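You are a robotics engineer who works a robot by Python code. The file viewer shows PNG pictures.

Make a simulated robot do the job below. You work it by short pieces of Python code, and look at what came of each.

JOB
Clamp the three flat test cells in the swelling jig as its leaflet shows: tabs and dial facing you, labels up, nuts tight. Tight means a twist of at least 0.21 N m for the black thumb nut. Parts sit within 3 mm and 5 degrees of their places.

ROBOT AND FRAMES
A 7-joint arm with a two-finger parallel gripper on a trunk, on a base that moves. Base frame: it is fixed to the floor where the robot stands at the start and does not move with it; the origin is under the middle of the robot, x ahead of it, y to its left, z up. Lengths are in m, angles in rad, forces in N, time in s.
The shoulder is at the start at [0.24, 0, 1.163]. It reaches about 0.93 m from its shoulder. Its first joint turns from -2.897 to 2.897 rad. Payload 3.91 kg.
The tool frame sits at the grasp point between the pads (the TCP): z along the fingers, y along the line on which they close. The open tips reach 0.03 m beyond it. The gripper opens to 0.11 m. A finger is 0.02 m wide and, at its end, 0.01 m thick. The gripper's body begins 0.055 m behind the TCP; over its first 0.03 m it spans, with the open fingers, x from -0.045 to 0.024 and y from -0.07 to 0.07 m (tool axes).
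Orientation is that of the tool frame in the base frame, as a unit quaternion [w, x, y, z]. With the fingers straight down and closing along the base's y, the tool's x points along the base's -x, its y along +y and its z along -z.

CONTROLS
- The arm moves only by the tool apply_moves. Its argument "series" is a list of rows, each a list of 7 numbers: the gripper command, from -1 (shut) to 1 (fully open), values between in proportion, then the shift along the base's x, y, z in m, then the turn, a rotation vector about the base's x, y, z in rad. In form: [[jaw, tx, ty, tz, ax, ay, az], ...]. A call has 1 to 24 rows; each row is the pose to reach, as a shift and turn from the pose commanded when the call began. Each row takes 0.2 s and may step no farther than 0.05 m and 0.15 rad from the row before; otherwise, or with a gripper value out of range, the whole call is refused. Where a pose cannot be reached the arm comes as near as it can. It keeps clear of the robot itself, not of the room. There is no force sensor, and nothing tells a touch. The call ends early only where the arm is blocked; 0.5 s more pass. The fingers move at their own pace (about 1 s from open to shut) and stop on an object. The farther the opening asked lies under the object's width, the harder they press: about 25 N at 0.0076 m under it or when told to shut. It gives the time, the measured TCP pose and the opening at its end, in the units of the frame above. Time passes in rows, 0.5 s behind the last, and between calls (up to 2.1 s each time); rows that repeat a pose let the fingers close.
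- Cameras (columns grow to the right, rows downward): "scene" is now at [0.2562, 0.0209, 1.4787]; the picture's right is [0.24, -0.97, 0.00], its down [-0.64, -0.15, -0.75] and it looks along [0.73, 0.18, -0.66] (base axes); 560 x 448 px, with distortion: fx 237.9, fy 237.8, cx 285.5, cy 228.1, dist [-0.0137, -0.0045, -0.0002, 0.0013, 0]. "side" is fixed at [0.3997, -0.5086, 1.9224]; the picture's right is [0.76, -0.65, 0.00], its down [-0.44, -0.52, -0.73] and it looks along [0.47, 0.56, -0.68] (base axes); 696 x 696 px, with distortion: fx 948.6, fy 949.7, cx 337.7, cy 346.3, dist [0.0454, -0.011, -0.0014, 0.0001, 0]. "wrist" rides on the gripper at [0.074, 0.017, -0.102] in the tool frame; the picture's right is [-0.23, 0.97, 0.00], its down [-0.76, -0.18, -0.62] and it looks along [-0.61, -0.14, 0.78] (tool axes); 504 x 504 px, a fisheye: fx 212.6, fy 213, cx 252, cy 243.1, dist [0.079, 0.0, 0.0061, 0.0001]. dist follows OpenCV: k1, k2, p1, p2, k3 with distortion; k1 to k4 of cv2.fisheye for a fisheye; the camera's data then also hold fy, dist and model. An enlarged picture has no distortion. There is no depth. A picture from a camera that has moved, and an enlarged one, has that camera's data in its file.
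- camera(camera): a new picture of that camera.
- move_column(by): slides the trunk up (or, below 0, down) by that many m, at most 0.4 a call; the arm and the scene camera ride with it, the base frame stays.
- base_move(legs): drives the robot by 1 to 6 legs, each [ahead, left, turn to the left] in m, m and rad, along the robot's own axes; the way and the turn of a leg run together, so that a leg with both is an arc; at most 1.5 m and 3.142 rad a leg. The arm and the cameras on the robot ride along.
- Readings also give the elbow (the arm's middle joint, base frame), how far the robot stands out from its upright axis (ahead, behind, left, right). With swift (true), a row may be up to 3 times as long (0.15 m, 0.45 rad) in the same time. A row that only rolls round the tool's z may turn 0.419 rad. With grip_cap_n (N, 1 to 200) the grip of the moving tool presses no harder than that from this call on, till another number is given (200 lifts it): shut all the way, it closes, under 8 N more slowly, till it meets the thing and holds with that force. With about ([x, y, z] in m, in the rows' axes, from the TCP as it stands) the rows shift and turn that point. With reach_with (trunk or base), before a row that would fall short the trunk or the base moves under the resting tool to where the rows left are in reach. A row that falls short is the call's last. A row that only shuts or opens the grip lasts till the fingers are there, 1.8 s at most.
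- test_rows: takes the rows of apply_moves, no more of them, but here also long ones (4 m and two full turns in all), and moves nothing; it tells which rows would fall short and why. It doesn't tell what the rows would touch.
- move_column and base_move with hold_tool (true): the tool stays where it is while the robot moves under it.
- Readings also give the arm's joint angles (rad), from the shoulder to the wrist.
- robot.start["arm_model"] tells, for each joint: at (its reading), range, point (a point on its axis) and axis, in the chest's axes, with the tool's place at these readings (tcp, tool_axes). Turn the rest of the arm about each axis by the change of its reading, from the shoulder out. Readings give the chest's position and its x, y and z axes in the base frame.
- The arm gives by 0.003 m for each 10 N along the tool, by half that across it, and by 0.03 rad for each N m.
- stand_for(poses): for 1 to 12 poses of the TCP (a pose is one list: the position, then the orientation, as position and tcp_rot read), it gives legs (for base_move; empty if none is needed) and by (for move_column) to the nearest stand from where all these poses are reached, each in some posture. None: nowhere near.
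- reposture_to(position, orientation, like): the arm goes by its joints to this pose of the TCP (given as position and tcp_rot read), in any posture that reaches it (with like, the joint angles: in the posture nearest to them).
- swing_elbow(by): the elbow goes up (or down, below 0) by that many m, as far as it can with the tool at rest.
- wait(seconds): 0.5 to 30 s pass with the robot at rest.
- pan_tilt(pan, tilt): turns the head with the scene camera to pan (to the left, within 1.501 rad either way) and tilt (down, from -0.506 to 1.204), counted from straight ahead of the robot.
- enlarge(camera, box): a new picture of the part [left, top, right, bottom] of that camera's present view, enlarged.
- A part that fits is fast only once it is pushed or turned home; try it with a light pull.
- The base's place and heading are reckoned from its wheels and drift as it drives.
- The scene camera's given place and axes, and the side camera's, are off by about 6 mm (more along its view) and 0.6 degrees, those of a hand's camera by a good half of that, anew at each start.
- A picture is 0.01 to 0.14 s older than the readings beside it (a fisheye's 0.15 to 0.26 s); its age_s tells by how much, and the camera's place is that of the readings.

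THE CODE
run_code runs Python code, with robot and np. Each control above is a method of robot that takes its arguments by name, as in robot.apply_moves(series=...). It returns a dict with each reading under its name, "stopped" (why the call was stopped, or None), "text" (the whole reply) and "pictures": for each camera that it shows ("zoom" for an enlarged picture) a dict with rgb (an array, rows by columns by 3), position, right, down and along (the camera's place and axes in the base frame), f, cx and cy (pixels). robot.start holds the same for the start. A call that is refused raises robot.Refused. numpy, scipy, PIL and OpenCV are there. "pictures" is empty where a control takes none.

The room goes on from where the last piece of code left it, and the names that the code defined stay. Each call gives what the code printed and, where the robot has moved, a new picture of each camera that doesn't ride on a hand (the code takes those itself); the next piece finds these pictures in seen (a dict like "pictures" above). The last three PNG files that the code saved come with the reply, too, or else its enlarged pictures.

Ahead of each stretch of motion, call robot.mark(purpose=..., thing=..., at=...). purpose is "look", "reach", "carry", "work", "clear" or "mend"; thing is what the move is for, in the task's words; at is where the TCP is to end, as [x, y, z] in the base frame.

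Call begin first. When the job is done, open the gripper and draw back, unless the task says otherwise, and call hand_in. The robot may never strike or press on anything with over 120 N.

Request:
begin()

```text
The code runs in /workdir/runs/start0.
time: 0.0
position: [0.4159, -0.3783, 1.1753]
tcp_rot: [0.0, -0.001, 1.0, 0.0]
gripper_width: 0.1103
joint angles: [0.115, 1.848, 1.171, 1.922, 1.161, 1.831, 0.993]
elbow: [0.5761, -0.0737, 1.2769]
trunk travel left (down, up): [-0.678, 0.005]
robot x, y, heading: [0.0011, 0.0028, -0.001]
stands out: [0.649, 0.34, 0.34, 0.448]
chest position: [0.1401, 0.0003, 1.1623]
chest axes: [[1.0, 0.0, 0.0], [0.0, 1.0, 0.0], [0.0, 0.0, 1.0]]
head pan, tilt: [0.237, 0.717]
at 0 s; pictures: scene, side
```

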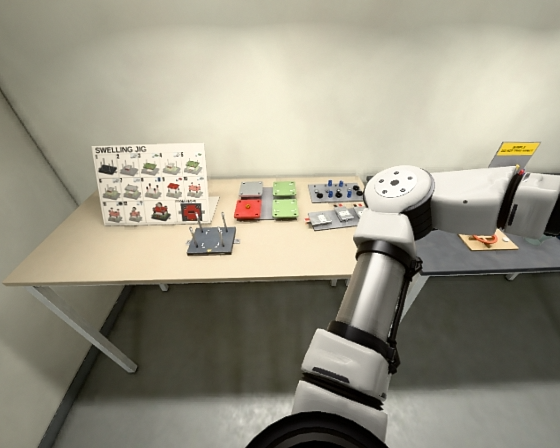

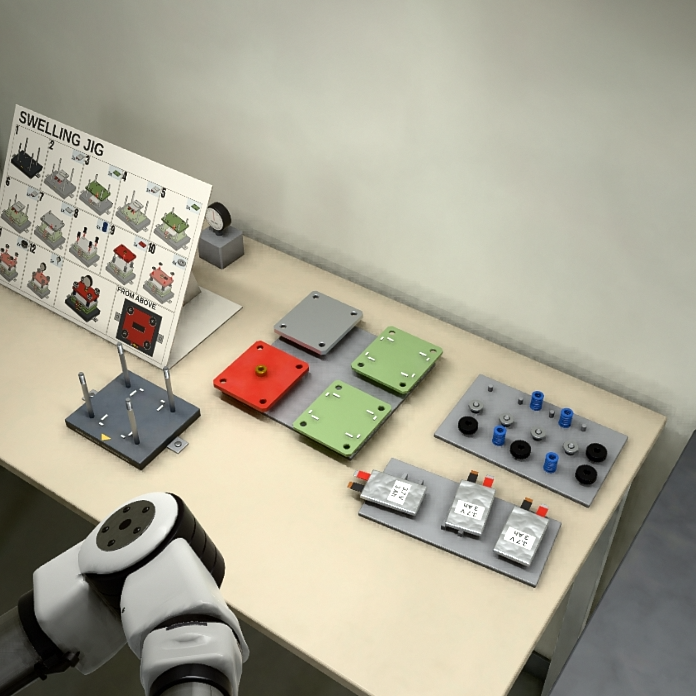

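```python
import numpy as np, cv2
from PIL import Image
print(robot.start.keys())
print(robot.start['arm_model'])
for k,v in robot.start['pictures'].items():
    print(k,{a:b for a,b in v.items() if a!='rgb'})
r=robot.enlarge(camera='side',box=[0,90,230,380])
Image.fromarray(r['pictures']['zoom']['rgb']).save('leaf_side.png')
print({a:b for a,b in r['pictures']['zoom'].items() if a!='rgb'}, r['pictures']['zoom']['rgb'].shape)
r=robot.enlarge(camera='scene',box=[88,135,218,235])
Image.fromarray(r['pictures']['zoom']['rgb']).save('leaf_scene.png')
print({a:b for a,b in r['pictures']['zoom'].items() if a!='rgb'}, r['pictures']['zoom']['rgb'].shape)
```

```text
dict_keys(['stopped', 'text', 'time', 'position', 'tcp_rot', 'gripper_width', 'joint angles', 'elbow', 'trunk travel left (down, up)', 'robot x, y, heading', 'stands out', 'chest position', 'chest axes', 'head pan, tilt', 'pictures', 'arm_model'])
{'at': [0.11484, 1.84795, 1.17146, 1.92196, 1.16029, 1.83068, 0.99379], 'range': [[-2.86234, 2.86234], [-1.15192, 2.16421], [-2.56563, 2.56563], [0.03491, 2.56563], [-2.86234, 2.86234], [-2.00713, 2.00713], [-3.00197, 3.00197]], 'point': [[0.1, 0.0, 0.1], [0.1, 0.0, 0.0], [0.2032, -0.0119, 0.0296], [0.4365, -0.0715, 0.1117], [0.4049, -0.1794, 0.1549], [0.2759, -0.3777, 0.2178], [0.2759, -0.3777, 0.1478]], 'axis': [[0.0, 0.0, -1.0], [-0.1145, -0.9934, 0.0], [0.9555, -0.1102, 0.2736], [0.2059, -0.4152, -0.8861], [-0.5271, -0.81, 0.257], [0.8382, -0.5454, 0.0], [-0.0001, -0.0001, -1.0]], 'slides': [False, False, False, False, False, False, False], 'tcp': [0.2759, -0.3778, 0.0128], 'tool_axes': [[-1.0, -0.0001, 0.0001], [-0.0001, 1.0, -0.0001], [-0.0001, -0.0001, -1.0]]}
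scene {'position': array([0.2562, 0.0209, 1.4787]), 'right': array([ 0.2358, -0.9718,  0.    ]), 'down': array([-0.6384, -0.1549, -0.7539]), 'along': array([ 0.7327,  0.1778, -0.657 ]), 'f': 237.9, 'cx': 285.5, 'cy': 228.1, 'fy': 237.8, 'dist': array([-0.0137, -0.0045, -0.0002,  0.0013,  0.    ]), 'model': 'radial', 'age_s': 0.022}
wrist {'position': array([ 0.3427, -0.3584,  1.2769]), 'right': array([ 2.274e-01,  9.738e-01, -2.000e-04]), 'down': array([ 0.7609, -0.1776,  0.6241]), 'along': array([ 0.6077, -0.1421, -0.7814]), 'f': 212.6, 'cx': 252.0, 'cy': 243.1, 'fy': 213.0, 'dist': array([0.079 , 0.    , 0.0061, 0.0001]), 'model': 'fisheye', 'age_s': 0.166}
side {'position': array([ 0.3997, -0.5086,  1.9224]), 'right': array([ 0.7636, -0.6457,  0.    ]), 'down': array([-0.4379, -0.5178, -0.735 ]), 'along': array([ 0.4746,  0.5612, -0.6781]), 'f': 948.6, 'cx': 337.7, 'cy': 346.3, 'fy': 949.7, 'dist': array([ 0.0454, -0.011 , -0.0014,  0.0001,  0.    ]), 'model': 'radial', 'age_s': 0.073}
{'position': array([ 0.3997, -0.5086,  1.9224]), 'right': array([ 0.7636, -0.6457,  0.    ]), 'down': array([-0.4379, -0.5178, -0.735 ]), 'along': array([ 0.4746,  0.5612, -0.6781]), 'f': 2289.2, 'cx': 866.4, 'cy': 614.6, 'age_s': 0.073} (696, 696, 3)
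{'position': array([0.2562, 0.0209, 1.4787]), 'right': array([ 0.2358, -0.9718,  0.    ]), 'down': array([-0.6384, -0.1549, -0.7539]), 'along': array([ 0.7327,  0.1778, -0.657 ]), 'f': 997.0, 'cx': 843.4, 'cy': 406.5, 'age_s': 0.022} (445, 560, 3)
at 0 s; pictures: leaf_side.png, leaf_scene.png
```

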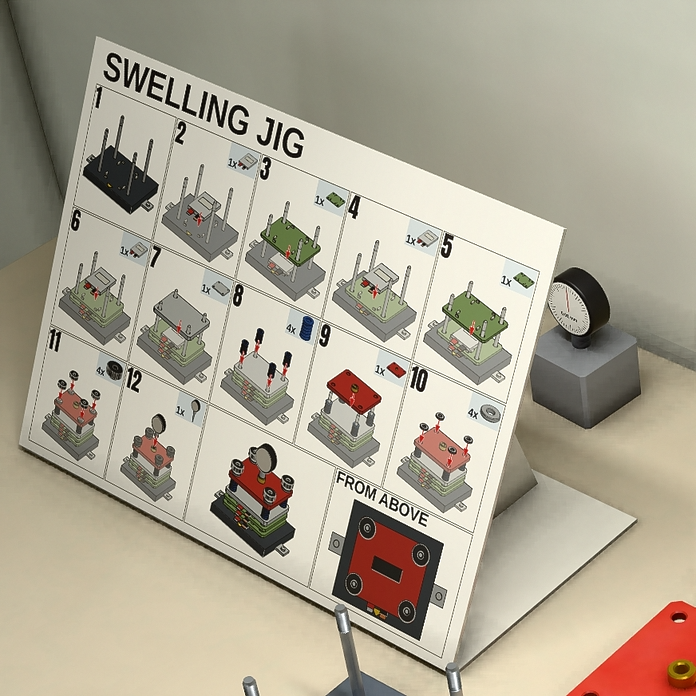

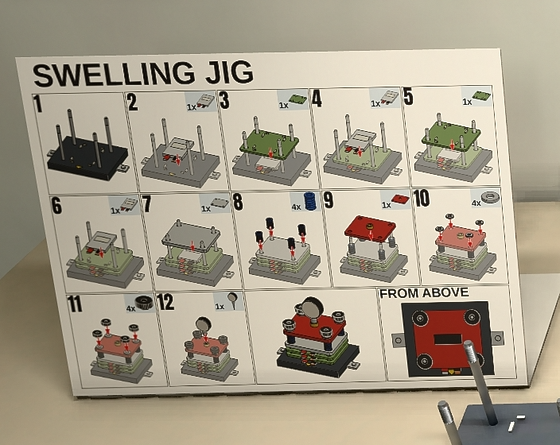

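```python
def zoom(cam,box,name=None):
    r=robot.enlarge(camera=cam,box=box)
    p=r['pictures']['zoom']
    if name: Image.fromarray(p['rgb']).save(name)
    return p
zoom('side',[5,120,115,230],'a.png')
zoom('side',[100,150,210,260],'b.png')
zoom('side',[60,255,175,370],'c.png');
```

```text
at 0 s; pictures: a.png, b.png, c.png
```

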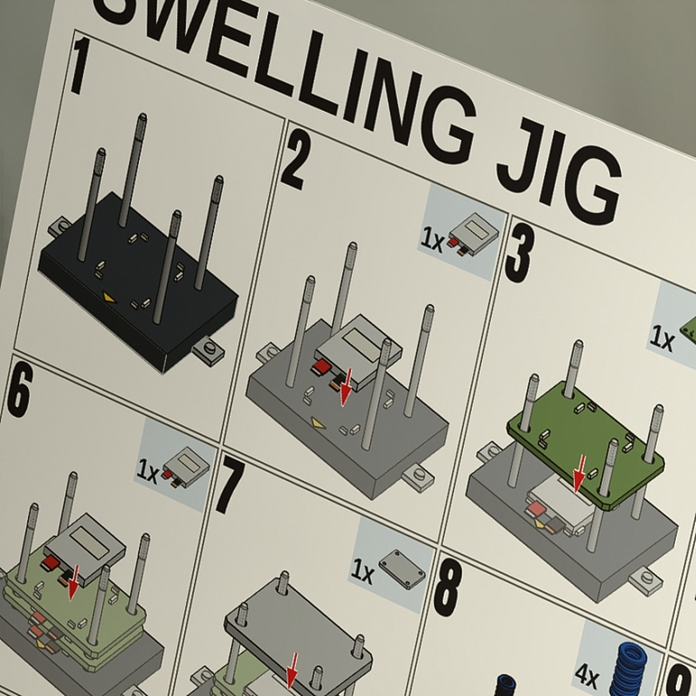

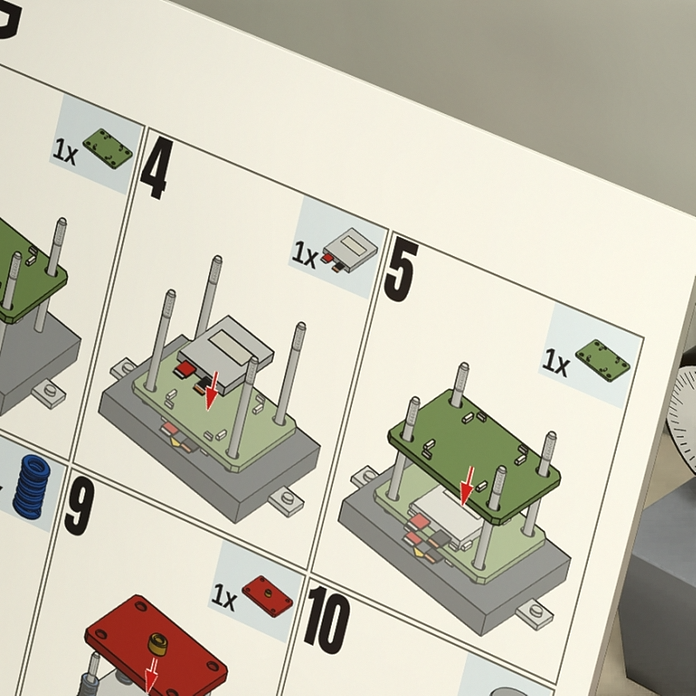

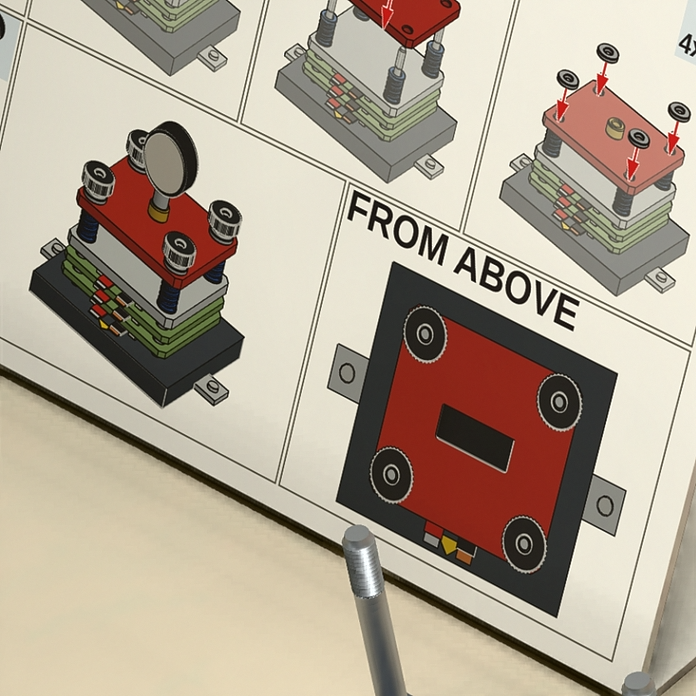

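```python
zoom('side',[0,195,115,310],'a.png')
zoom('side',[80,200,195,315],'b.png')
zoom('side',[55,330,215,490],'c.png');
```

```text
at 0 s; pictures: a.png, b.png, c.png
```

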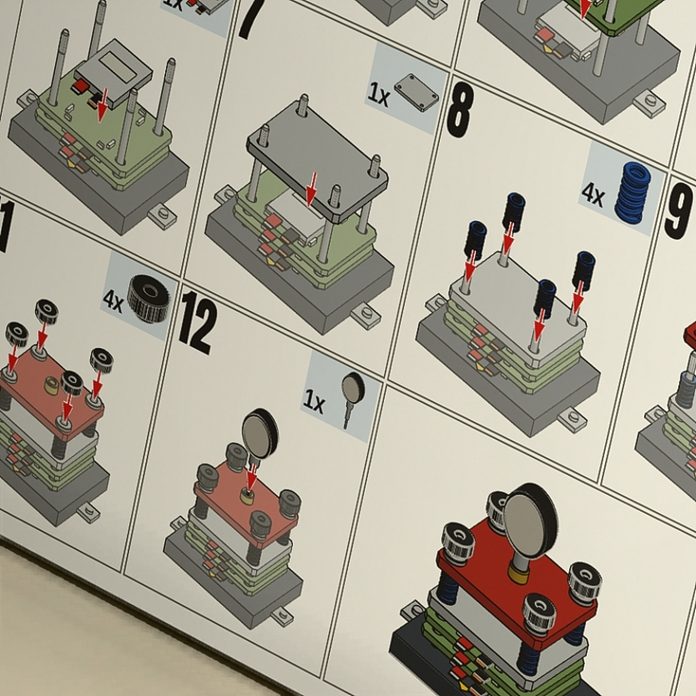

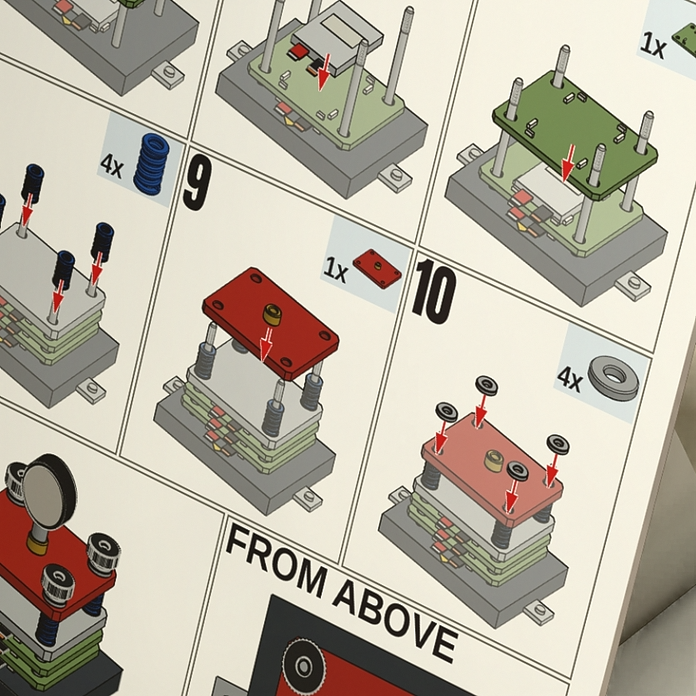

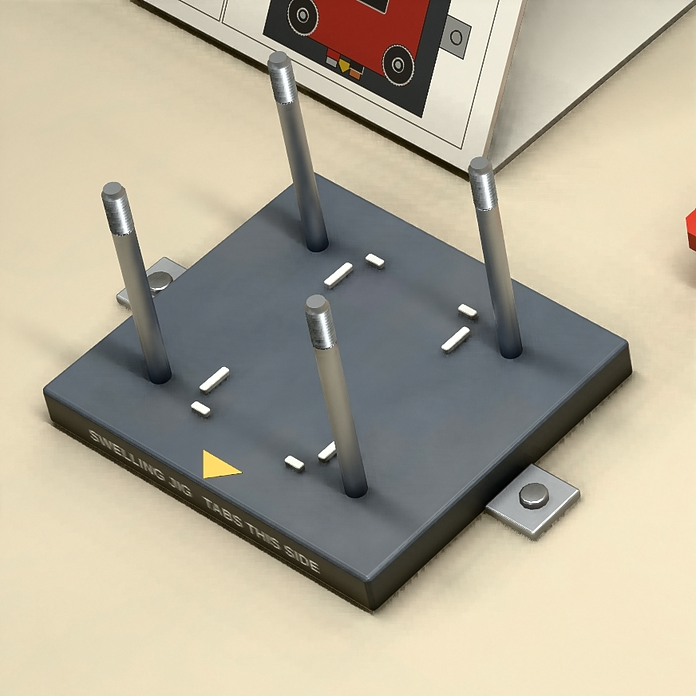

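```python
zoom('side',[205,270,450,475],'a.png')
zoom('side',[340,420,570,610],'b.png')
zoom('side',[425,345,635,535],'c.png');
```

```text
at 0 s; pictures: a.png, b.png, c.png
```

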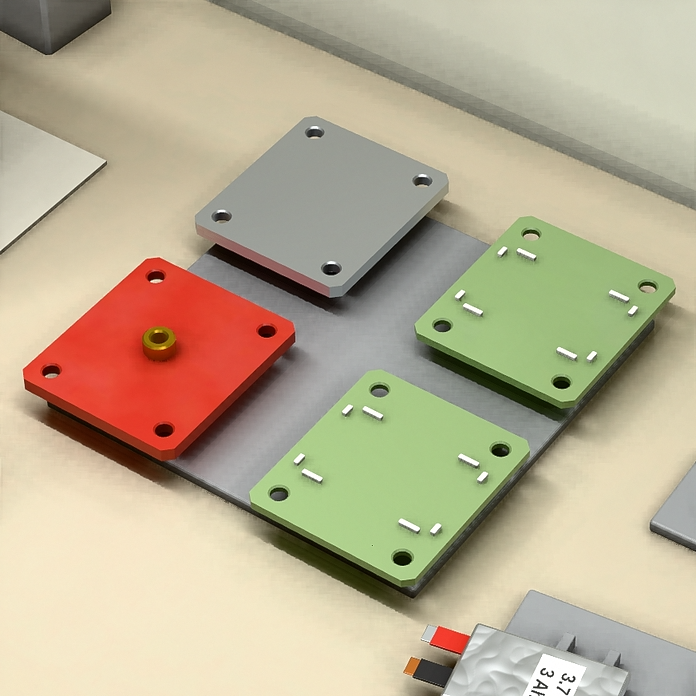

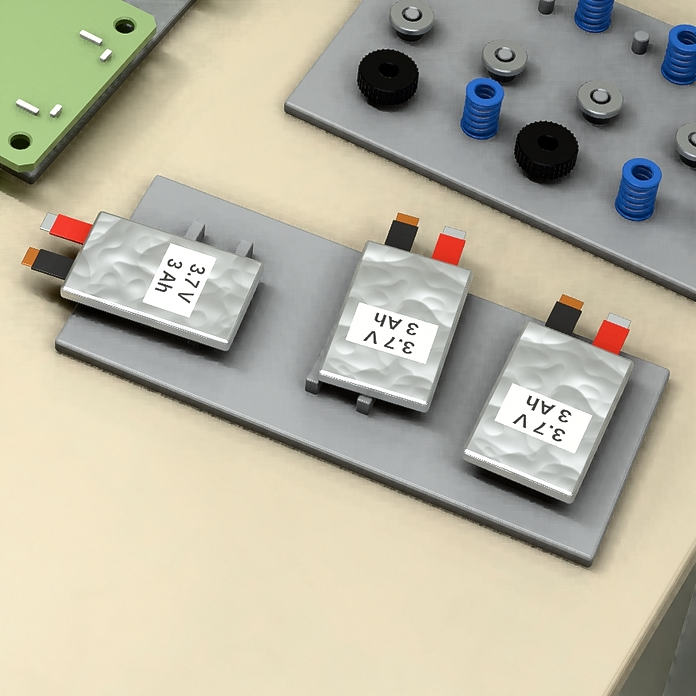

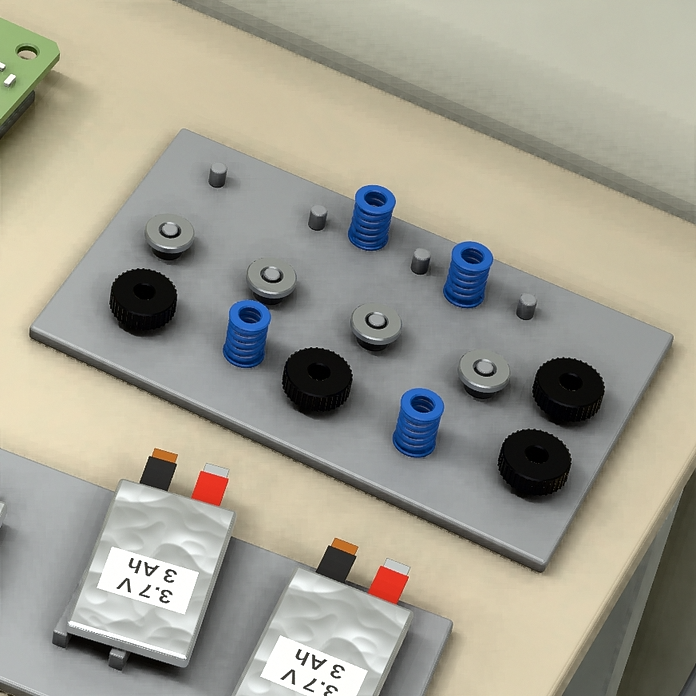

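```python
zoom('scene',[170,165,370,275],'a.png')
zoom('scene',[440,130,560,270],'b.png')
zoom('side',[175,185,275,285],'c.png');
```

```text
at 0 s; pictures: a.png, b.png, c.png
```

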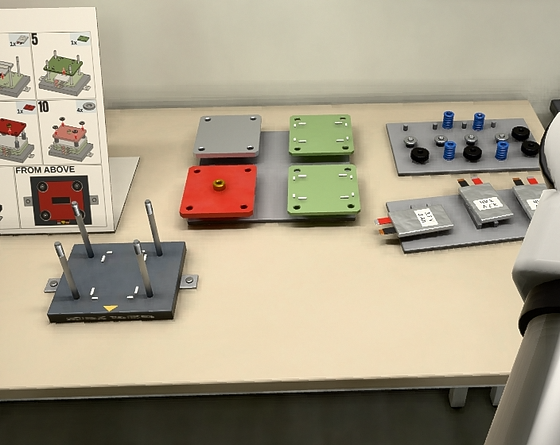

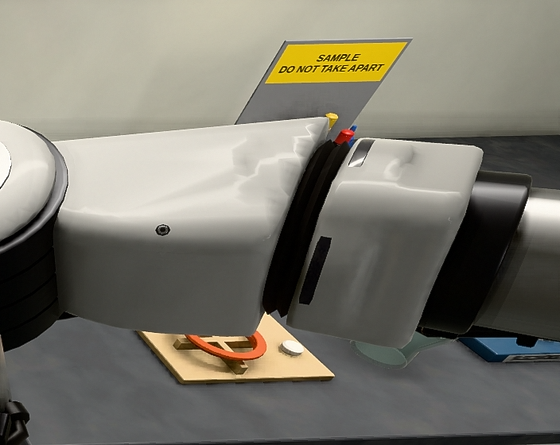

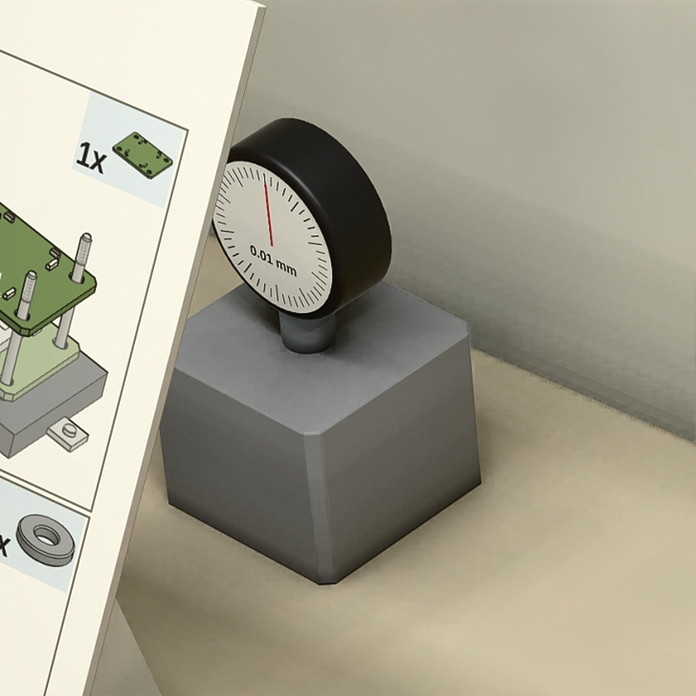

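```python
def ray(p,u,v):
    if 'dist' in p and p.get('model')=='fisheye':
        K=np.array([[p['f'],0,p['cx']],[0,p['fy'],p['cy']],[0,0,1.]])
        xy=cv2.fisheye.undistortPoints(np.array([[[u,v]]],float),K,np.array(p['dist'],float))[0,0]
    elif 'dist' in p:
        K=np.array([[p['f'],0,p['cx']],[0,p['fy'],p['cy']],[0,0,1.]])
        xy=cv2.undistortPoints(np.array([[[u,v]]],float),K,np.array(p['dist'],float))[0,0]
    else:
        xy=np.array([(u-p['cx'])/p['f'],(v-p['cy'])/p['f']])
    d=np.array(p['right'])*xy[0]+np.array(p['down'])*xy[1]+np.array(p['along'])
    return np.array(p['position']),d/np.linalg.norm(d)
def tri(rays):
    A=np.zeros((3,3));b=np.zeros(3)
    for o,d in rays:
        M=np.eye(3)-np.outer(d,d);A+=M;b+=M@o
    X=np.linalg.solve(A,b)
    return X,[np.linalg.norm(np.cross(X-o,d)) for o,d in rays]
def onz(p,u,v,z):
    o,d=ray(p,u,v);return o+d*(z-o[2])/d[2]
def proj(p,X):
    X=np.atleast_2d(X)-np.array(p['position'])
    c=np.stack([X@p['right'],X@p['down'],X@p['along']],1)
    if 'dist' in p:
        K=np.array([[p['f'],0,p['cx']],[0,p['fy'],p['cy']],[0,0,1.]])
        if p.get('model')=='fisheye':
            return cv2.fisheye.projectPoints(c[None].astype(float),np.zeros(3),np.zeros(3),K,np.array(p['dist'],float))[0][0]
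        return cv2.projectPoints(c,np.zeros(3),np.zeros(3),K,np.array(p['dist'],float))[0][:,0]
    return np.stack([p['f']*c[:,0]/c[:,2]+p['cx'],p['f']*c[:,1]/c[:,2]+p['cy']],1)
np.set_printoptions(precision=4,suppress=True,linewidth=160)
Z={}
Z['sc_jig']=zoom('scene',[170,195,260,267],'a.png')
Z['sc_pl']=zoom('scene',[222,168,312,240],'b.png')
Z['sc_tr']=zoom('scene',[295,170,385,242],'c.png')
Z['sd_jig']=zoom('side',[55,330,215,490])
Z['sd_pl']=zoom('side',[205,270,450,475])
Z['sd_cell']=zoom('side',[340,420,570,610])
Z['sd_tr']=zoom('side',[425,345,635,535])
Z['sd_leaf']=zoom('side',[0,90,230,380])
Z['sc_leaf']=zoom('scene',[88,135,218,235])
Z['sd_dial']=zoom('side',[175,185,275,285])
```

```text
at 0 s; pictures: a.png, b.png, c.png
```

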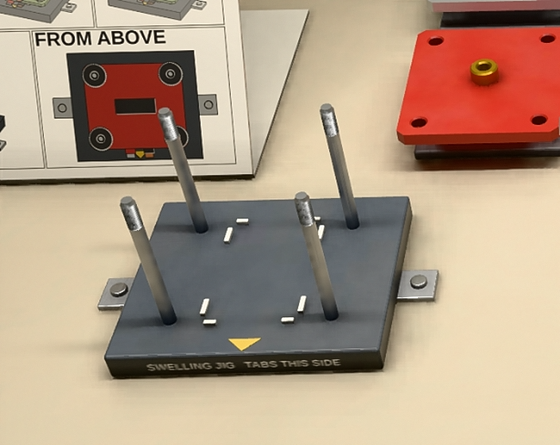

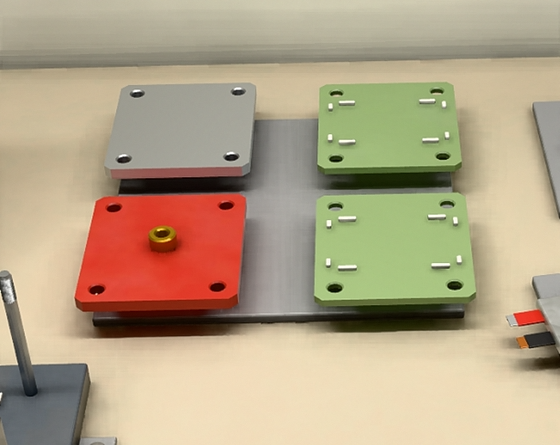

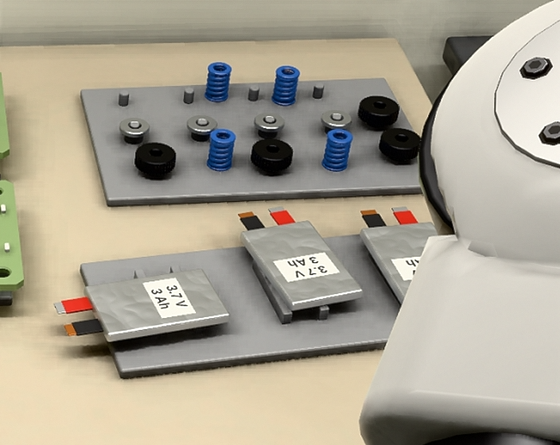

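```python
def T(name,a,pa,b,pb):
    X,e=tri([ray(Z[a],*pa),ray(Z[b],*pb)]);print(name,X,round(e[0]*1000,1));return X
P={}
for n,pa,pb in [('rodFL',(127,200),(112,188)),('rodFR',(302,196),(317,301)),('rodBL',(164,111),(278,58)),('rodBR',(326,107),(481,163)),
  ('footFL',(168,320),(159,377)),('footFR',(332,316),(356,491)),('footBL',(200,229),(317,245)),('footBR',(352,225),(511,352)),
  ('baseFL',(105,358),(44,390)),('baseFR',(384,353),(369,582)),('baseBR',(411,198),(627,341)),('baseFRbot',(383,369),(373,611)),('tri',(241,352),(204,476))]:
    P[n]=T(n,'sc_jig',pa,'sd_jig',pb)
for n,pa,pb in [('redFL',(96,290),(51,371)),('redFR',(217,287),(164,430)),('redBL',(114,208),(156,276)),('redBR',(226,205),(267,331)),('boss',(162,232),(159,337)),
  ('gyFL',(124,158),(222,216)),('gyFR',(231,156),(331,268)),('gyBL',(137,93),(314,132)),('gyBR',(238,91),(423,180)),
  ('g1FL',(334,288),(279,493)),('g1FR',(454,286),(402,558)),('g1BL',(335,205),(380,390)),('g1BR',(446,203),(500,450)),
  ('g2FL',(335,158),(442,326)),('g2FR',(443,156),(562,382)),('g2BL',(336,92),(531,234)),('g2BR',(437,90),(648,287))]:
    P[n]=T(n,'sc_pl',pa,'sd_pl',pb)
for n,pa,pb in [('n1',(154,152),(144,291)),('n2',(271,149),(318,371)),('n3',(401,139),(536,454)),('n4',(379,105),(570,381)),
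  ('s1',(222,134),(250,314)),('s2',(339,135),(423,402)),('s3',(219,67),(375,198)),('s4',(287,71),(472,254)),
  ('w1',(134,124),(170,229)),('w2',(202,121),(272,273)),('w3',(268,118),(376,320)),('w4',(337,115),(484,367)),('trayFL',(106,200),(30,330)),('trayBL',(81,90),(184,129))]:
    P[n]=T(n,'sc_tr',pa,'sd_tr',pb)
for n,pa,pb in [('c1a',(87,285),(100,212)),('c1b',(203,269),(264,262)),('c1c',(228,316),(229,345)),('c1d',(106,335),(62,291)),
  ('c2a',(243,231),(367,241)),('c2b',(310,221),(471,270)),('c2c',(361,291),(428,406)),('c2d',(290,305),(319,374)),('c3a',(360,229),(527,322))]:
    P[n]=T(n,'sc_tr',pa,'sd_cell',pb)
for n,pa,pb in [('leafTL',(16,57),(96,37)),('leafTR',(498,48),(563,228)),('leafBR',(527,394),(447,669)),('leafBL',(72,398),(20,448))]:
    P[n]=T(n,'sc_leaf',pa,'sd_leaf',pb)
```

```text
rodFL [0.7418 0.4544 0.9846] 3.0
rodFR [0.7656 0.3671 0.9851] 2.8
rodBL [0.8155 0.4751 0.9838] 2.8
rodBR [0.8398 0.3883 0.984 ] 2.6
footFL [0.7409 0.4537 0.897 ] 2.6
footFR [0.7641 0.3654 0.8984] 2.5
footBL [0.815  0.4749 0.8957] 2.7
footBR [0.8381 0.3869 0.8971] 2.3
baseFL [0.7085 0.4741 0.8954] 3.2
baseFR [0.7456 0.327  0.8991] 3.9
baseBR [0.8697 0.3631 0.8983] 3.7
baseFRbot [0.746  0.3295 0.8839] 2.8
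tri [0.7294 0.4039 0.8966] 3.4
redFL [0.9241 0.3786 0.911 ] 2.7
redFR [0.9432 0.3044 0.9123] 2.4
redBL [1.0108 0.4013 0.9116] 2.9
redBR [1.0301 0.3276 0.9126] 2.3
boss [0.9768 0.3525 0.9231] 2.2
gyFL [1.0689 0.4168 0.9126] 2.7
gyFR [1.0879 0.3434 0.9133] 2.4
gyBL [1.1555 0.4407 0.9124] 2.7
gyBR [1.1761 0.3675 0.9123] 2.5
g1FL [0.9623 0.2331 0.91  ] 2.2
g1FR [0.9813 0.1594 0.9106] 2.1
g1BL [1.049  0.256  0.9111] 1.7
g1BR [1.068  0.1829 0.9115] 1.4
g2FL [1.1066 0.272  0.9102] 1.9
g2FR [1.1261 0.198  0.9111] 2.0
g2BL [1.1934 0.2951 0.9111] 1.9
g2BR [1.2122 0.2211 0.9121] 1.7
n1 [1.1493 0.0842 0.9057] 1.1
n2 [1.1718 0.0038 0.9064] 1.2
n3 [ 1.2055 -0.0856  0.9075] 1.3
n4 [ 1.2478 -0.0695  0.9081] 1.1
s1 [1.1661 0.0391 0.917 ] 1.0
s2 [ 1.1842 -0.0413  0.9171] 1.1
s3 [1.2598 0.0505 0.917 ] 1.1
s4 [1.2656 0.0003 0.9172] 1.3
w1 [1.1864 0.1037 0.9038] 1.4
w2 [1.2003 0.0557 0.9049] 1.3
w3 [1.2146 0.0085 0.905 ] 0.6
w4 [ 1.2272 -0.0402  0.9072] 0.7
trayFL [1.1074 0.1107 0.8883] 0.9
trayBL [1.2494 0.1528 0.8892] 1.6
c1a [0.9825 0.105  0.9097] 1.4
c1b [1.0199 0.0366 0.9076] 2.1
c1c [0.9786 0.0159 0.9045] 1.1
c1d [0.943  0.0861 0.9041] 0.7
c2a [1.0629 0.0148 0.9099] 1.3
c2b [ 1.0862 -0.0271  0.9094] 1.9
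c2c [ 1.0208 -0.0631  0.9061] 0.7
c2d [ 0.9975 -0.0207  0.9052] 0.8
c3a [ 1.0862 -0.0606  0.9072] 0.6
leafTL [0.9221 0.9335 1.1371] 3.6
leafTR [1.029  0.5227 1.1416] 2.1
leafBR [0.8827 0.4838 0.8769] 7.8
leafBL [0.776  0.8943 0.8723] 3.2
at 0 s; pictures: none, as the robot has not moved
```

```python
r=robot.camera(camera='wrist'); w=r['pictures']['wrist']
Image.fromarray(w['rgb']).resize((1008,1008),Image.LANCZOS).save('a.png')
print(r['text'])
sc=robot.start['pictures']['scene']; sd=robot.start['pictures']['side']
for uv in [(4,282),(180,279),(350,275),(95,192),(360,177)]:
    print(uv,onz(sc,*uv,0.88))
for uv in [(0,468),(250,620),(665,417),(520,675),(250,240)]:
    print(uv,onz(sd,*uv,0.88))
for uv in [(168,502),(328,584),(481,484)]:
    print('dialblock',onz(Z['sd_dial'],*uv,0.88))
for uv in [(137,372),(128,286),(165,291),(335,286)]:
    print('floor',uv,onz(sc,*uv,0.0))
zoom('scene',[0,230,280,448],'b.png')
zoom('scene',[280,230,560,448],'c.png');
```

```text
taken
(4, 282) [0.4661 0.9794 0.88  ]
(180, 279) [0.6145 0.4432 0.88  ]
(350, 275) [ 0.7544 -0.0656  0.88  ]
(95, 192) [0.9635 1.1178 0.88  ]
(360, 177) [ 1.3983 -0.0921  0.88  ]
(0, 468) [0.6001 0.4687 0.88  ]
(250, 620) [0.726  0.0445 0.88  ]
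(665, 417) [ 1.4016 -0.0801  0.88  ]
(520, 675) [ 0.9255 -0.218   0.88  ]
(250, 240) [1.1921 0.6785 0.88  ]
dialblock [1.0914 0.6956 0.88  ]
dialblock [1.1032 0.6407 0.88  ]
dialblock [1.1577 0.6495 0.88  ]
floor (137, 372) [0.5077 0.9443 0.    ]
floor (128, 286) [0.9895 1.4078 0.    ]
floor (165, 291) [ 1.0188  1.1111 -0.    ]
floor (335, 286) [ 1.3575 -0.0886  0.    ]
at 0 s; pictures: a.png, b.png, c.png
```

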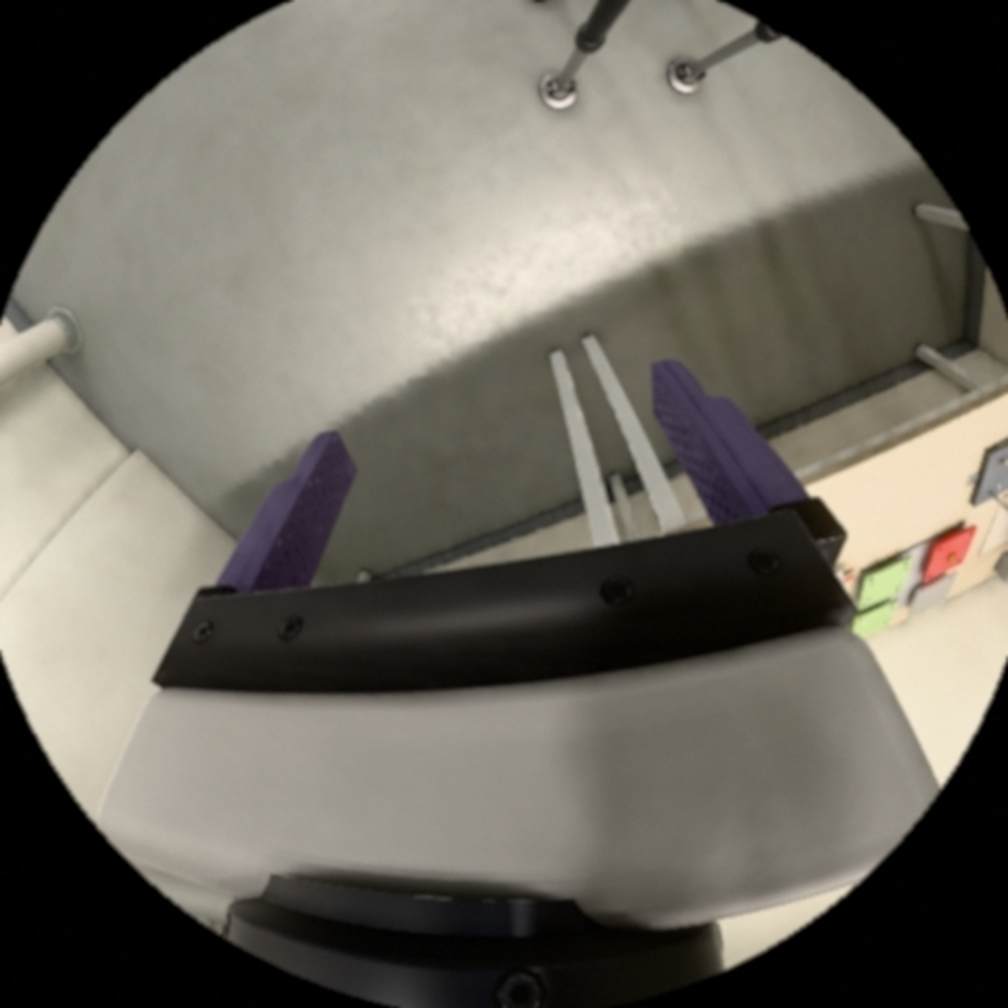

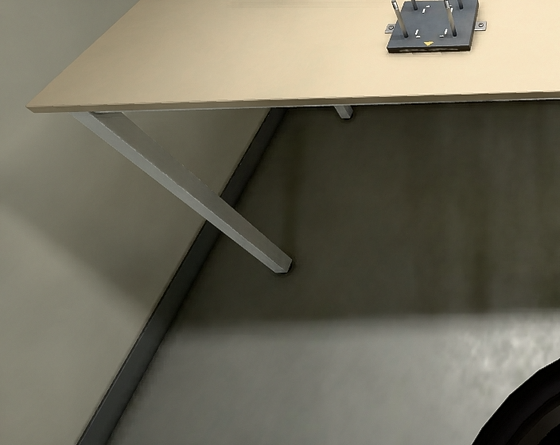

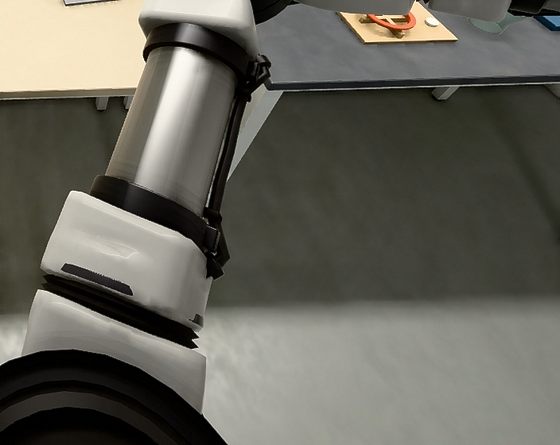

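```python
Z['sd_c1']=zoom('side',[338,435,454,551],'a.png')
Z['sd_c23']=zoom('side',[438,460,554,576],'b.png')
Z['sd_t1']=zoom('side',[445,365,561,481],'c.png')
```

```text
at 0 s; pictures: a.png, b.png, c.png
```

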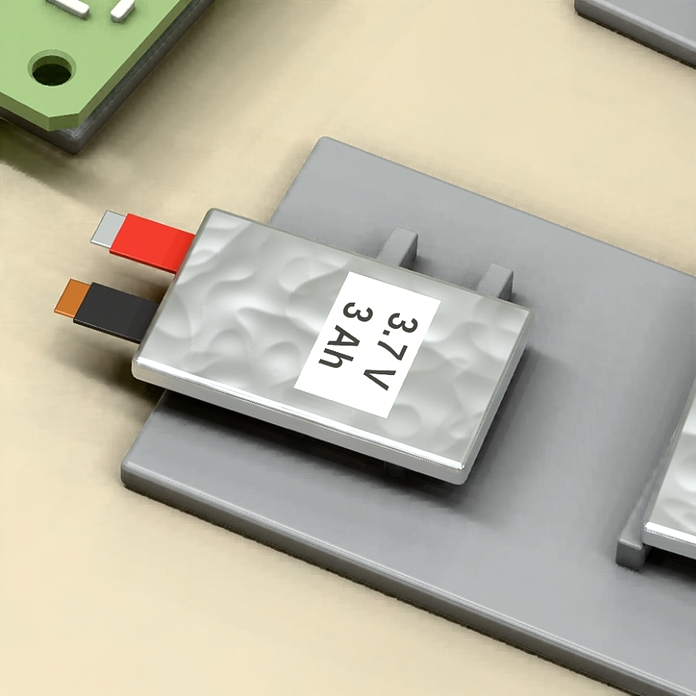

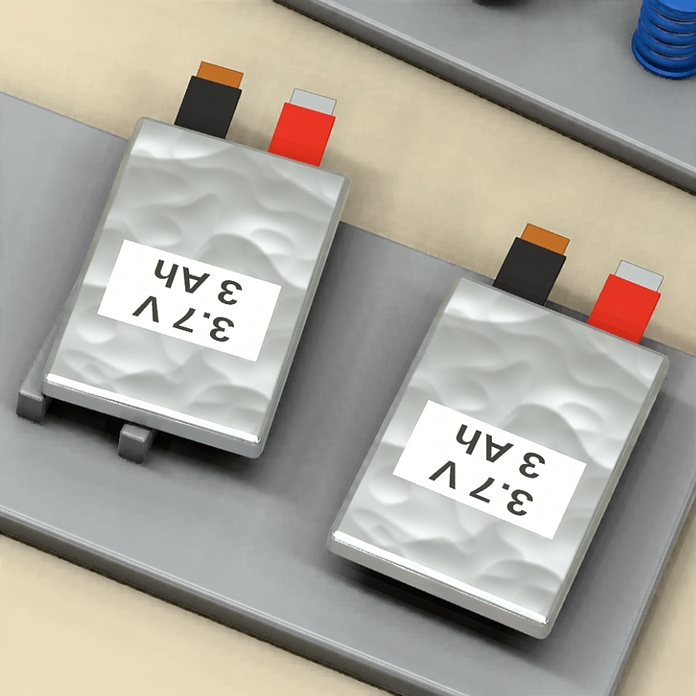

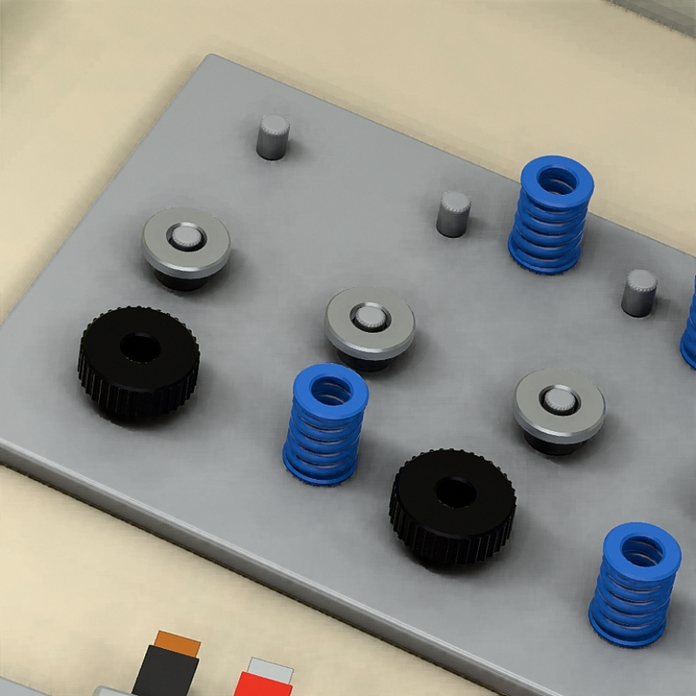

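```python
Z['sd_red']=zoom('side',[205,320,321,436],'a.png')
Z['sd_g1']=zoom('side',[284,362,400,478],'b.png')
Z['sd_j6']=zoom('side',[70,338,186,454],'c.png')
Z['sd_gy']=zoom('side',[262,268,378,384])
Z['sd_g2']=zoom('side',[340,305,456,421])
Z['sd_t2']=zoom('side',[510,390,626,506])
```

```text
at 0 s; pictures: a.png, b.png, c.png
```

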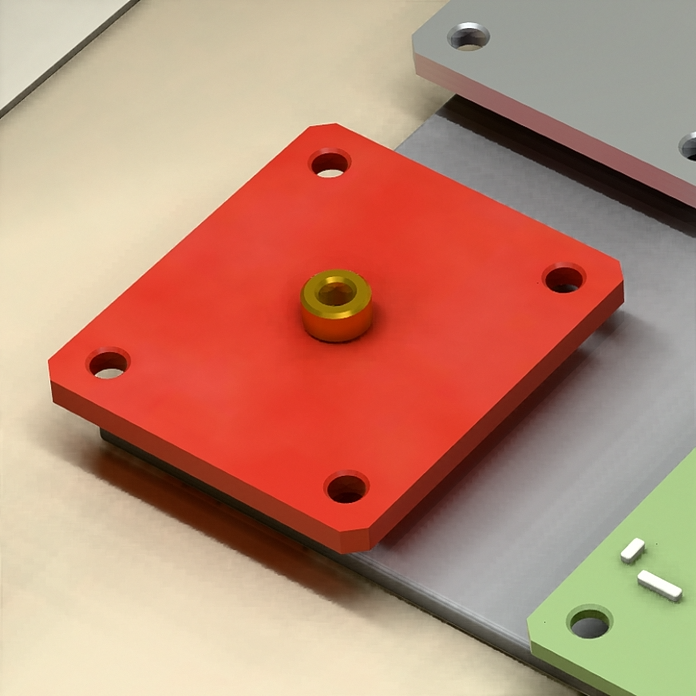

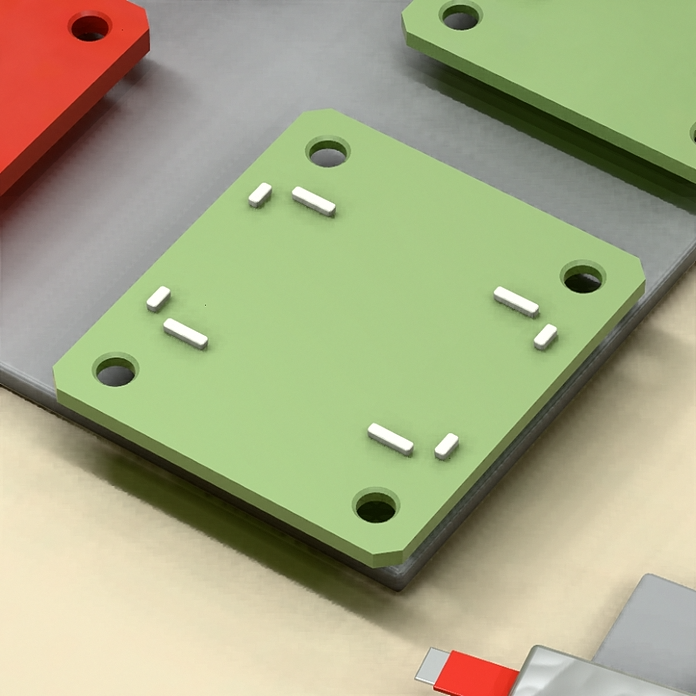

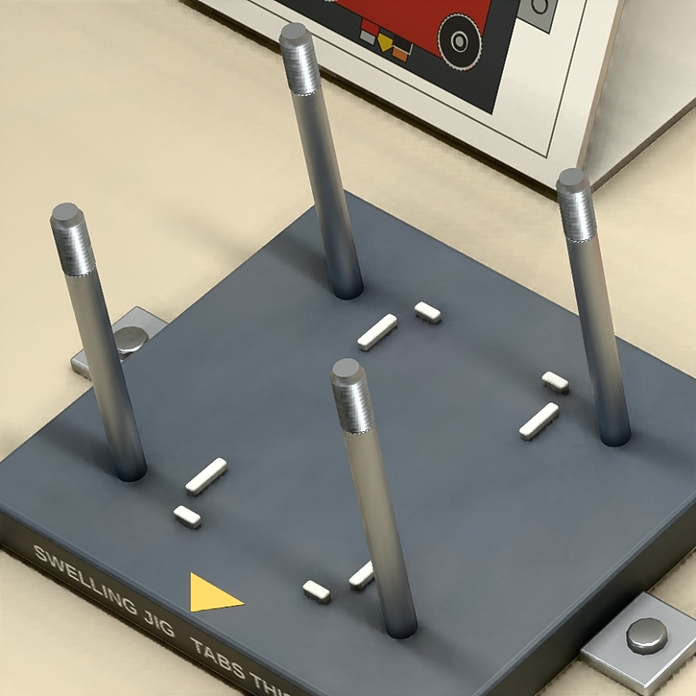

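```python
th=np.radians(15.4)
U=np.array([np.cos(th),np.sin(th),0]);V=np.array([-np.sin(th),np.cos(th),0])
def uvz(X): X=np.array(X);return np.array([X@U,X@V,X[2]])
def show(p,z,pts,c=None):
    X=np.array([uvz(onz(Z[p],*q,z)) for q in pts])
    if c is None: c=X.mean(0)
    print(p,'c',c); print(np.round((X-c)[:,:2]*1000,1).tolist()); return c
c=show('sd_j6',0.9845,[(65,212),(346,368),(572,177),(293,32)])
c=show('sd_j6',0.8965,[(131,470),(401,626),(615,435),(348,289)])
show('sd_j6',0.8995,[(190,489),(223,461),(178,510),(197,520),(307,585),(326,595),(352,582),(362,343),(393,317),(419,307),(437,315),(546,376),(565,385),(523,434),(555,406)],c)
c=show('sd_g1',0.911,[(115,370),(376,505),(583,277),(327,152)])
show('sd_g1',0.911,[(53,366),(57,388),(372,553),(402,551),(644,281),(640,259),(331,108),(303,110),(92,370),(138,370),(102,372),(133,372)],c)
c=show('sd_red',0.912,[(108,363),(347,487),(564,277),(329,162)])
show('sd_red',0.912,[(48,360),(51,381),(340,531),(369,529),(623,280),(620,260),(335,123),(308,126),(86,363),(131,363)],c)
c=show('sd_c1',0.906,[(209,208),(531,307),(463,470),(131,362)])
show('sd_c1',0.902,[(107,210),(90,243),(72,279),(54,313)],c)
show('sd_c23',0.906,[(140,116),(351,175),(260,443),(44,377)])
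show('sd_c23',0.906,[(457,278),(669,355),(548,624),(330,534)])
show('sd_t1',0.906,[(79,350),(200,345)]);show('sd_t1',0.905,[(141,240),(231,240),(166,235),(207,235)]);show('sd_t1',0.917,[(293,392),(368,392),(309,390),(354,390)])
for a,b in [((53,366),(54,386)),]: print('green t', (onz(Z['sd_g1'],*a,0.911)-onz(Z['sd_g1'],*b,0.905)))
def height(p,top,bot,ztop):
    X=onz(p,*top,ztop);o,d=ray(p,*bot);t=((X-o)[:2]@d[:2])/(d[:2]@d[:2]);return ztop-(o+d*t)[2]
print('green',height(Z['sd_g1'],(372,553),(373,568),.911),'red',height(Z['sd_red'],(340,531),(341,553),.912),'grey',height(Z['sd_red'],(415,53),(417,74),.912))
print('cell',height(Z['sd_c1'],(461,466),(461,485),.906),'rod',height(Z['sd_j6'],(346,368),(401,626),.9845),'thread',height(Z['sd_j6'],(346,368),(358,424),.9845))
print('spring',height(Z['sd_t1'],(330,390),(320,456),.917),'boss',height(Z['sd_red'],(336,291),(336,317),.922))
```

```text
sd_j6 c [0.8762 0.1995 0.9845]
[[-38.0, 45.2], [-38.1, -45.0], [38.2, -45.2], [38.0, 45.0]]
sd_j6 c [0.8759 0.1991 0.8965]
[[-38.0, 45.1], [-38.1, -44.9], [38.0, -45.1], [38.1, 44.9]]
sd_j6 c [0.8759 0.1991 0.8965]
[[-36.1, 26.2], [-24.8, 26.2], [-42.8, 23.6], [-42.6, 17.5], [-42.9, -19.4], [-42.7, -25.4], [-36.1, -27.7], [24.1, 26.2], [35.3, 26.2], [41.6, 23.2], [42.0, 17.5], [41.6, -19.6], [41.9, -25.6], [23.5, -28.3], [35.1, -28.4]]
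sd_g1 c [ 1.0358 -0.0675  0.911 ]
[[-44.8, 38.2], [-45.0, -37.7], [44.8, -38.2], [45.0, 37.8]]
sd_g1 c [ 1.0358 -0.0675  0.911 ]
[[-52.2, 51.3], [-57.4, 46.2], [-57.8, -45.2], [-53.4, -50.7], [52.1, -51.3], [57.9, -46.5], [58.5, 45.8], [53.9, 51.2], [-48.0, 42.7], [-41.7, 33.6], [-47.1, 40.4], [-42.9, 34.2]]
sd_red c [1.0384 0.0837 0.912 ]
[[-45.0, 38.1], [-45.4, -38.0], [45.0, -38.2], [45.4, 38.0]]
sd_red c [1.0384 0.0837 0.912 ]
[[-52.7, 51.3], [-58.1, 45.9], [-58.2, -45.7], [-53.6, -51.2], [52.6, -51.3], [58.2, -46.3], [58.2, 46.0], [53.3, 51.2], [-48.1, 42.7], [-41.8, 33.4]]
sd_c1 c [ 0.9639 -0.1998  0.906 ]
[[15.5, 43.2], [32.3, -32.9], [-15.7, -43.7], [-32.1, 33.4]]
sd_c1 c [ 0.9639 -0.1998  0.906 ]
[[4.5, 64.1], [-5.9, 61.9], [-17.0, 59.4], [-27.5, 57.3]]
sd_c23 c [ 1.0013 -0.2984  0.906 ]
[[32.3, 32.8], [44.2, -14.8], [-32.7, -32.6], [-43.8, 14.6]]
sd_c23 c [ 0.9977 -0.3744  0.906 ]
[[35.2, 28.3], [42.4, -19.6], [-36.0, -28.5], [-41.6, 19.9]]
sd_t1 c [ 1.1311 -0.2233  0.906 ]
[[-9.0, 11.7], [9.0, -11.7]]
sd_t1 c [ 1.171  -0.2147  0.905 ]
[[-7.1, 8.8], [5.5, -9.5], [-2.1, 4.5], [3.6, -3.8]]
sd_t1 c [ 1.1349 -0.2715  0.917 ]
[[-5.4, 7.3], [4.7, -7.4], [-2.7, 4.5], [3.4, -4.4]]
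green t [0.0006 0.0008 0.006 ]
green 0.005328066300671841 red 0.007787484667308386 grey 0.007537864199340771
cell 0.006777959536969136 rod 0.0884604333722957 thread 0.018537879440607696
spring 0.023374149397343613 boss 0.009115601436424758
at 0 s; pictures: none, as the robot has not moved
```

```python
from scipy.spatial.transform import Rotation as Rot
def W(u,v,z): return u*U+v*V+np.array([0,0,z])
R0=np.array([[-1,0,0],[0,1,0],[0,0,-1.]])
def Rphi(deg): return Rot.from_euler('z',th+np.radians(deg)).as_matrix()@R0
def q2R(q): return Rot.from_quat([q[1],q[2],q[3],q[0]]).as_matrix()
def R2q(R): q=Rot.from_matrix(R).as_quat(); return [q[3],q[0],q[1],q[2]]
robot.mark(purpose='reach',thing='first test cell',at=W(0.964,-0.2,0.932).tolist())
r=robot.base_move(legs=[[0.372,-0.05,0.268]])
print(r['text'])
last=r
```

```text
time: 2.7
position: [0.8776, -0.259, 1.1764]
tcp_rot: [0.0, -0.127, 0.992, 0.0]
gripper_width: 0.1103
joint angles: [0.115, 1.848, 1.171, 1.922, 1.161, 1.831, 0.993]
elbow: [0.9542, 0.0783, 1.2759]
trunk travel left (down, up): [-0.678, 0.005]
robot x, y, heading: [0.3814, 0.0004, 0.259]
stands out: [0.65, 0.34, 0.34, 0.448]
chest position: [0.5152, 0.0382, 1.1621]
chest axes: [[0.9676, 0.2526, -0.0004], [-0.2526, 0.9676, 0.0], [0.0004, 0.0001, 1.0]]
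head pan, tilt: [0.237, 0.717]
at 3 s; pictures: scene, side
```

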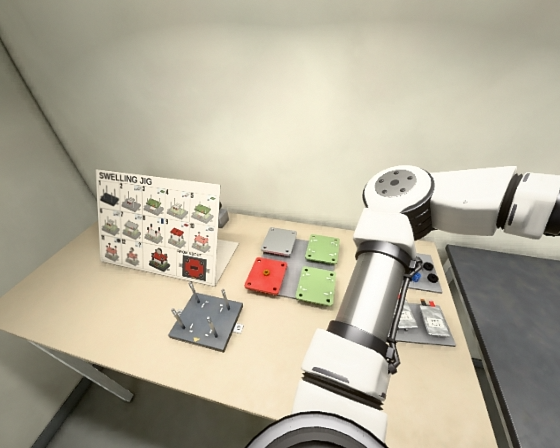

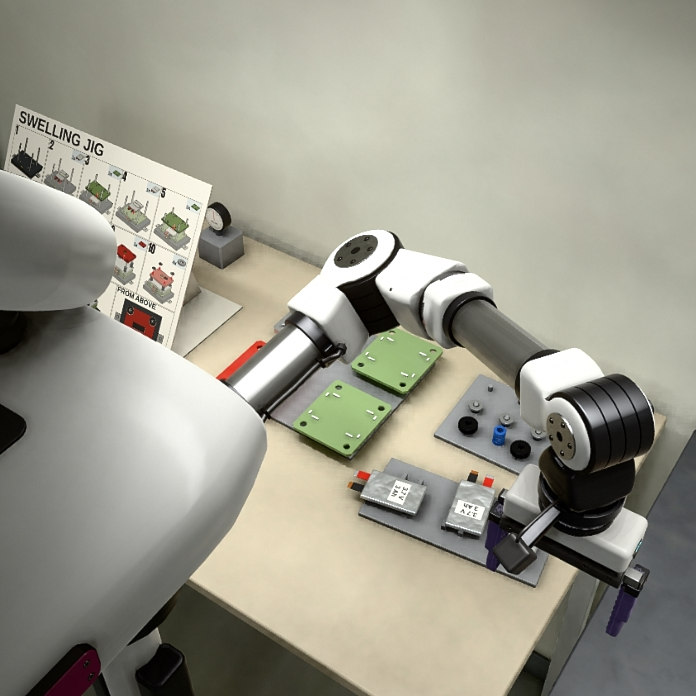

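```python
zoom('side',[470,440,680,650],'a.png')
r=robot.camera(camera='wrist'); w=r['pictures']['wrist']
print(r.keys())
print({a:b for a,b in w.items() if a!='rgb'})
Image.fromarray(w['rgb']).resize((1008,1008),Image.LANCZOS).save('b.png')
Z['sc2_jig']=zoom('scene',[160,275,255,351],'c.png')
Z['sc2_pl']=zoom('scene',[240,220,350,308])
print({a:b for a,b in Z['sc2_jig'].items() if a!='rgb'})
print(repr(last['position']),repr(last['tcp_rot']),repr(w['position'][0]))
```

```text
dict_keys(['stopped', 'text', 'taken', 'pictures'])
{'position': array([ 0.8002, -0.2599,  1.2783]), 'right': array([-0.0255,  0.9997,  0.0012]), 'down': array([0.782 , 0.0192, 0.6229]), 'along': array([ 0.6227,  0.0168, -0.7823]), 'f': 212.6, 'cx': 252.0, 'cy': 243.1, 'fy': 213.0, 'dist': array([0.079 , 0.    , 0.0061, 0.0001]), 'model': 'fisheye', 'age_s': 0.158}
{'position': array([0.6224, 0.0867, 1.4786]), 'right': array([ 0.4736, -0.8807, -0.0001]), 'down': array([-0.5789, -0.3112, -0.7537]), 'along': array([ 0.6637,  0.357 , -0.6573]), 'f': 1370.2, 'cx': 733.8, 'cy': -270.5, 'age_s': 0.015}
[0.8776, -0.259, 1.1764] [0.0, -0.127, 0.992, 0.0] np.float64(0.8002)
at 3 s; pictures: a.png, b.png, c.png
```

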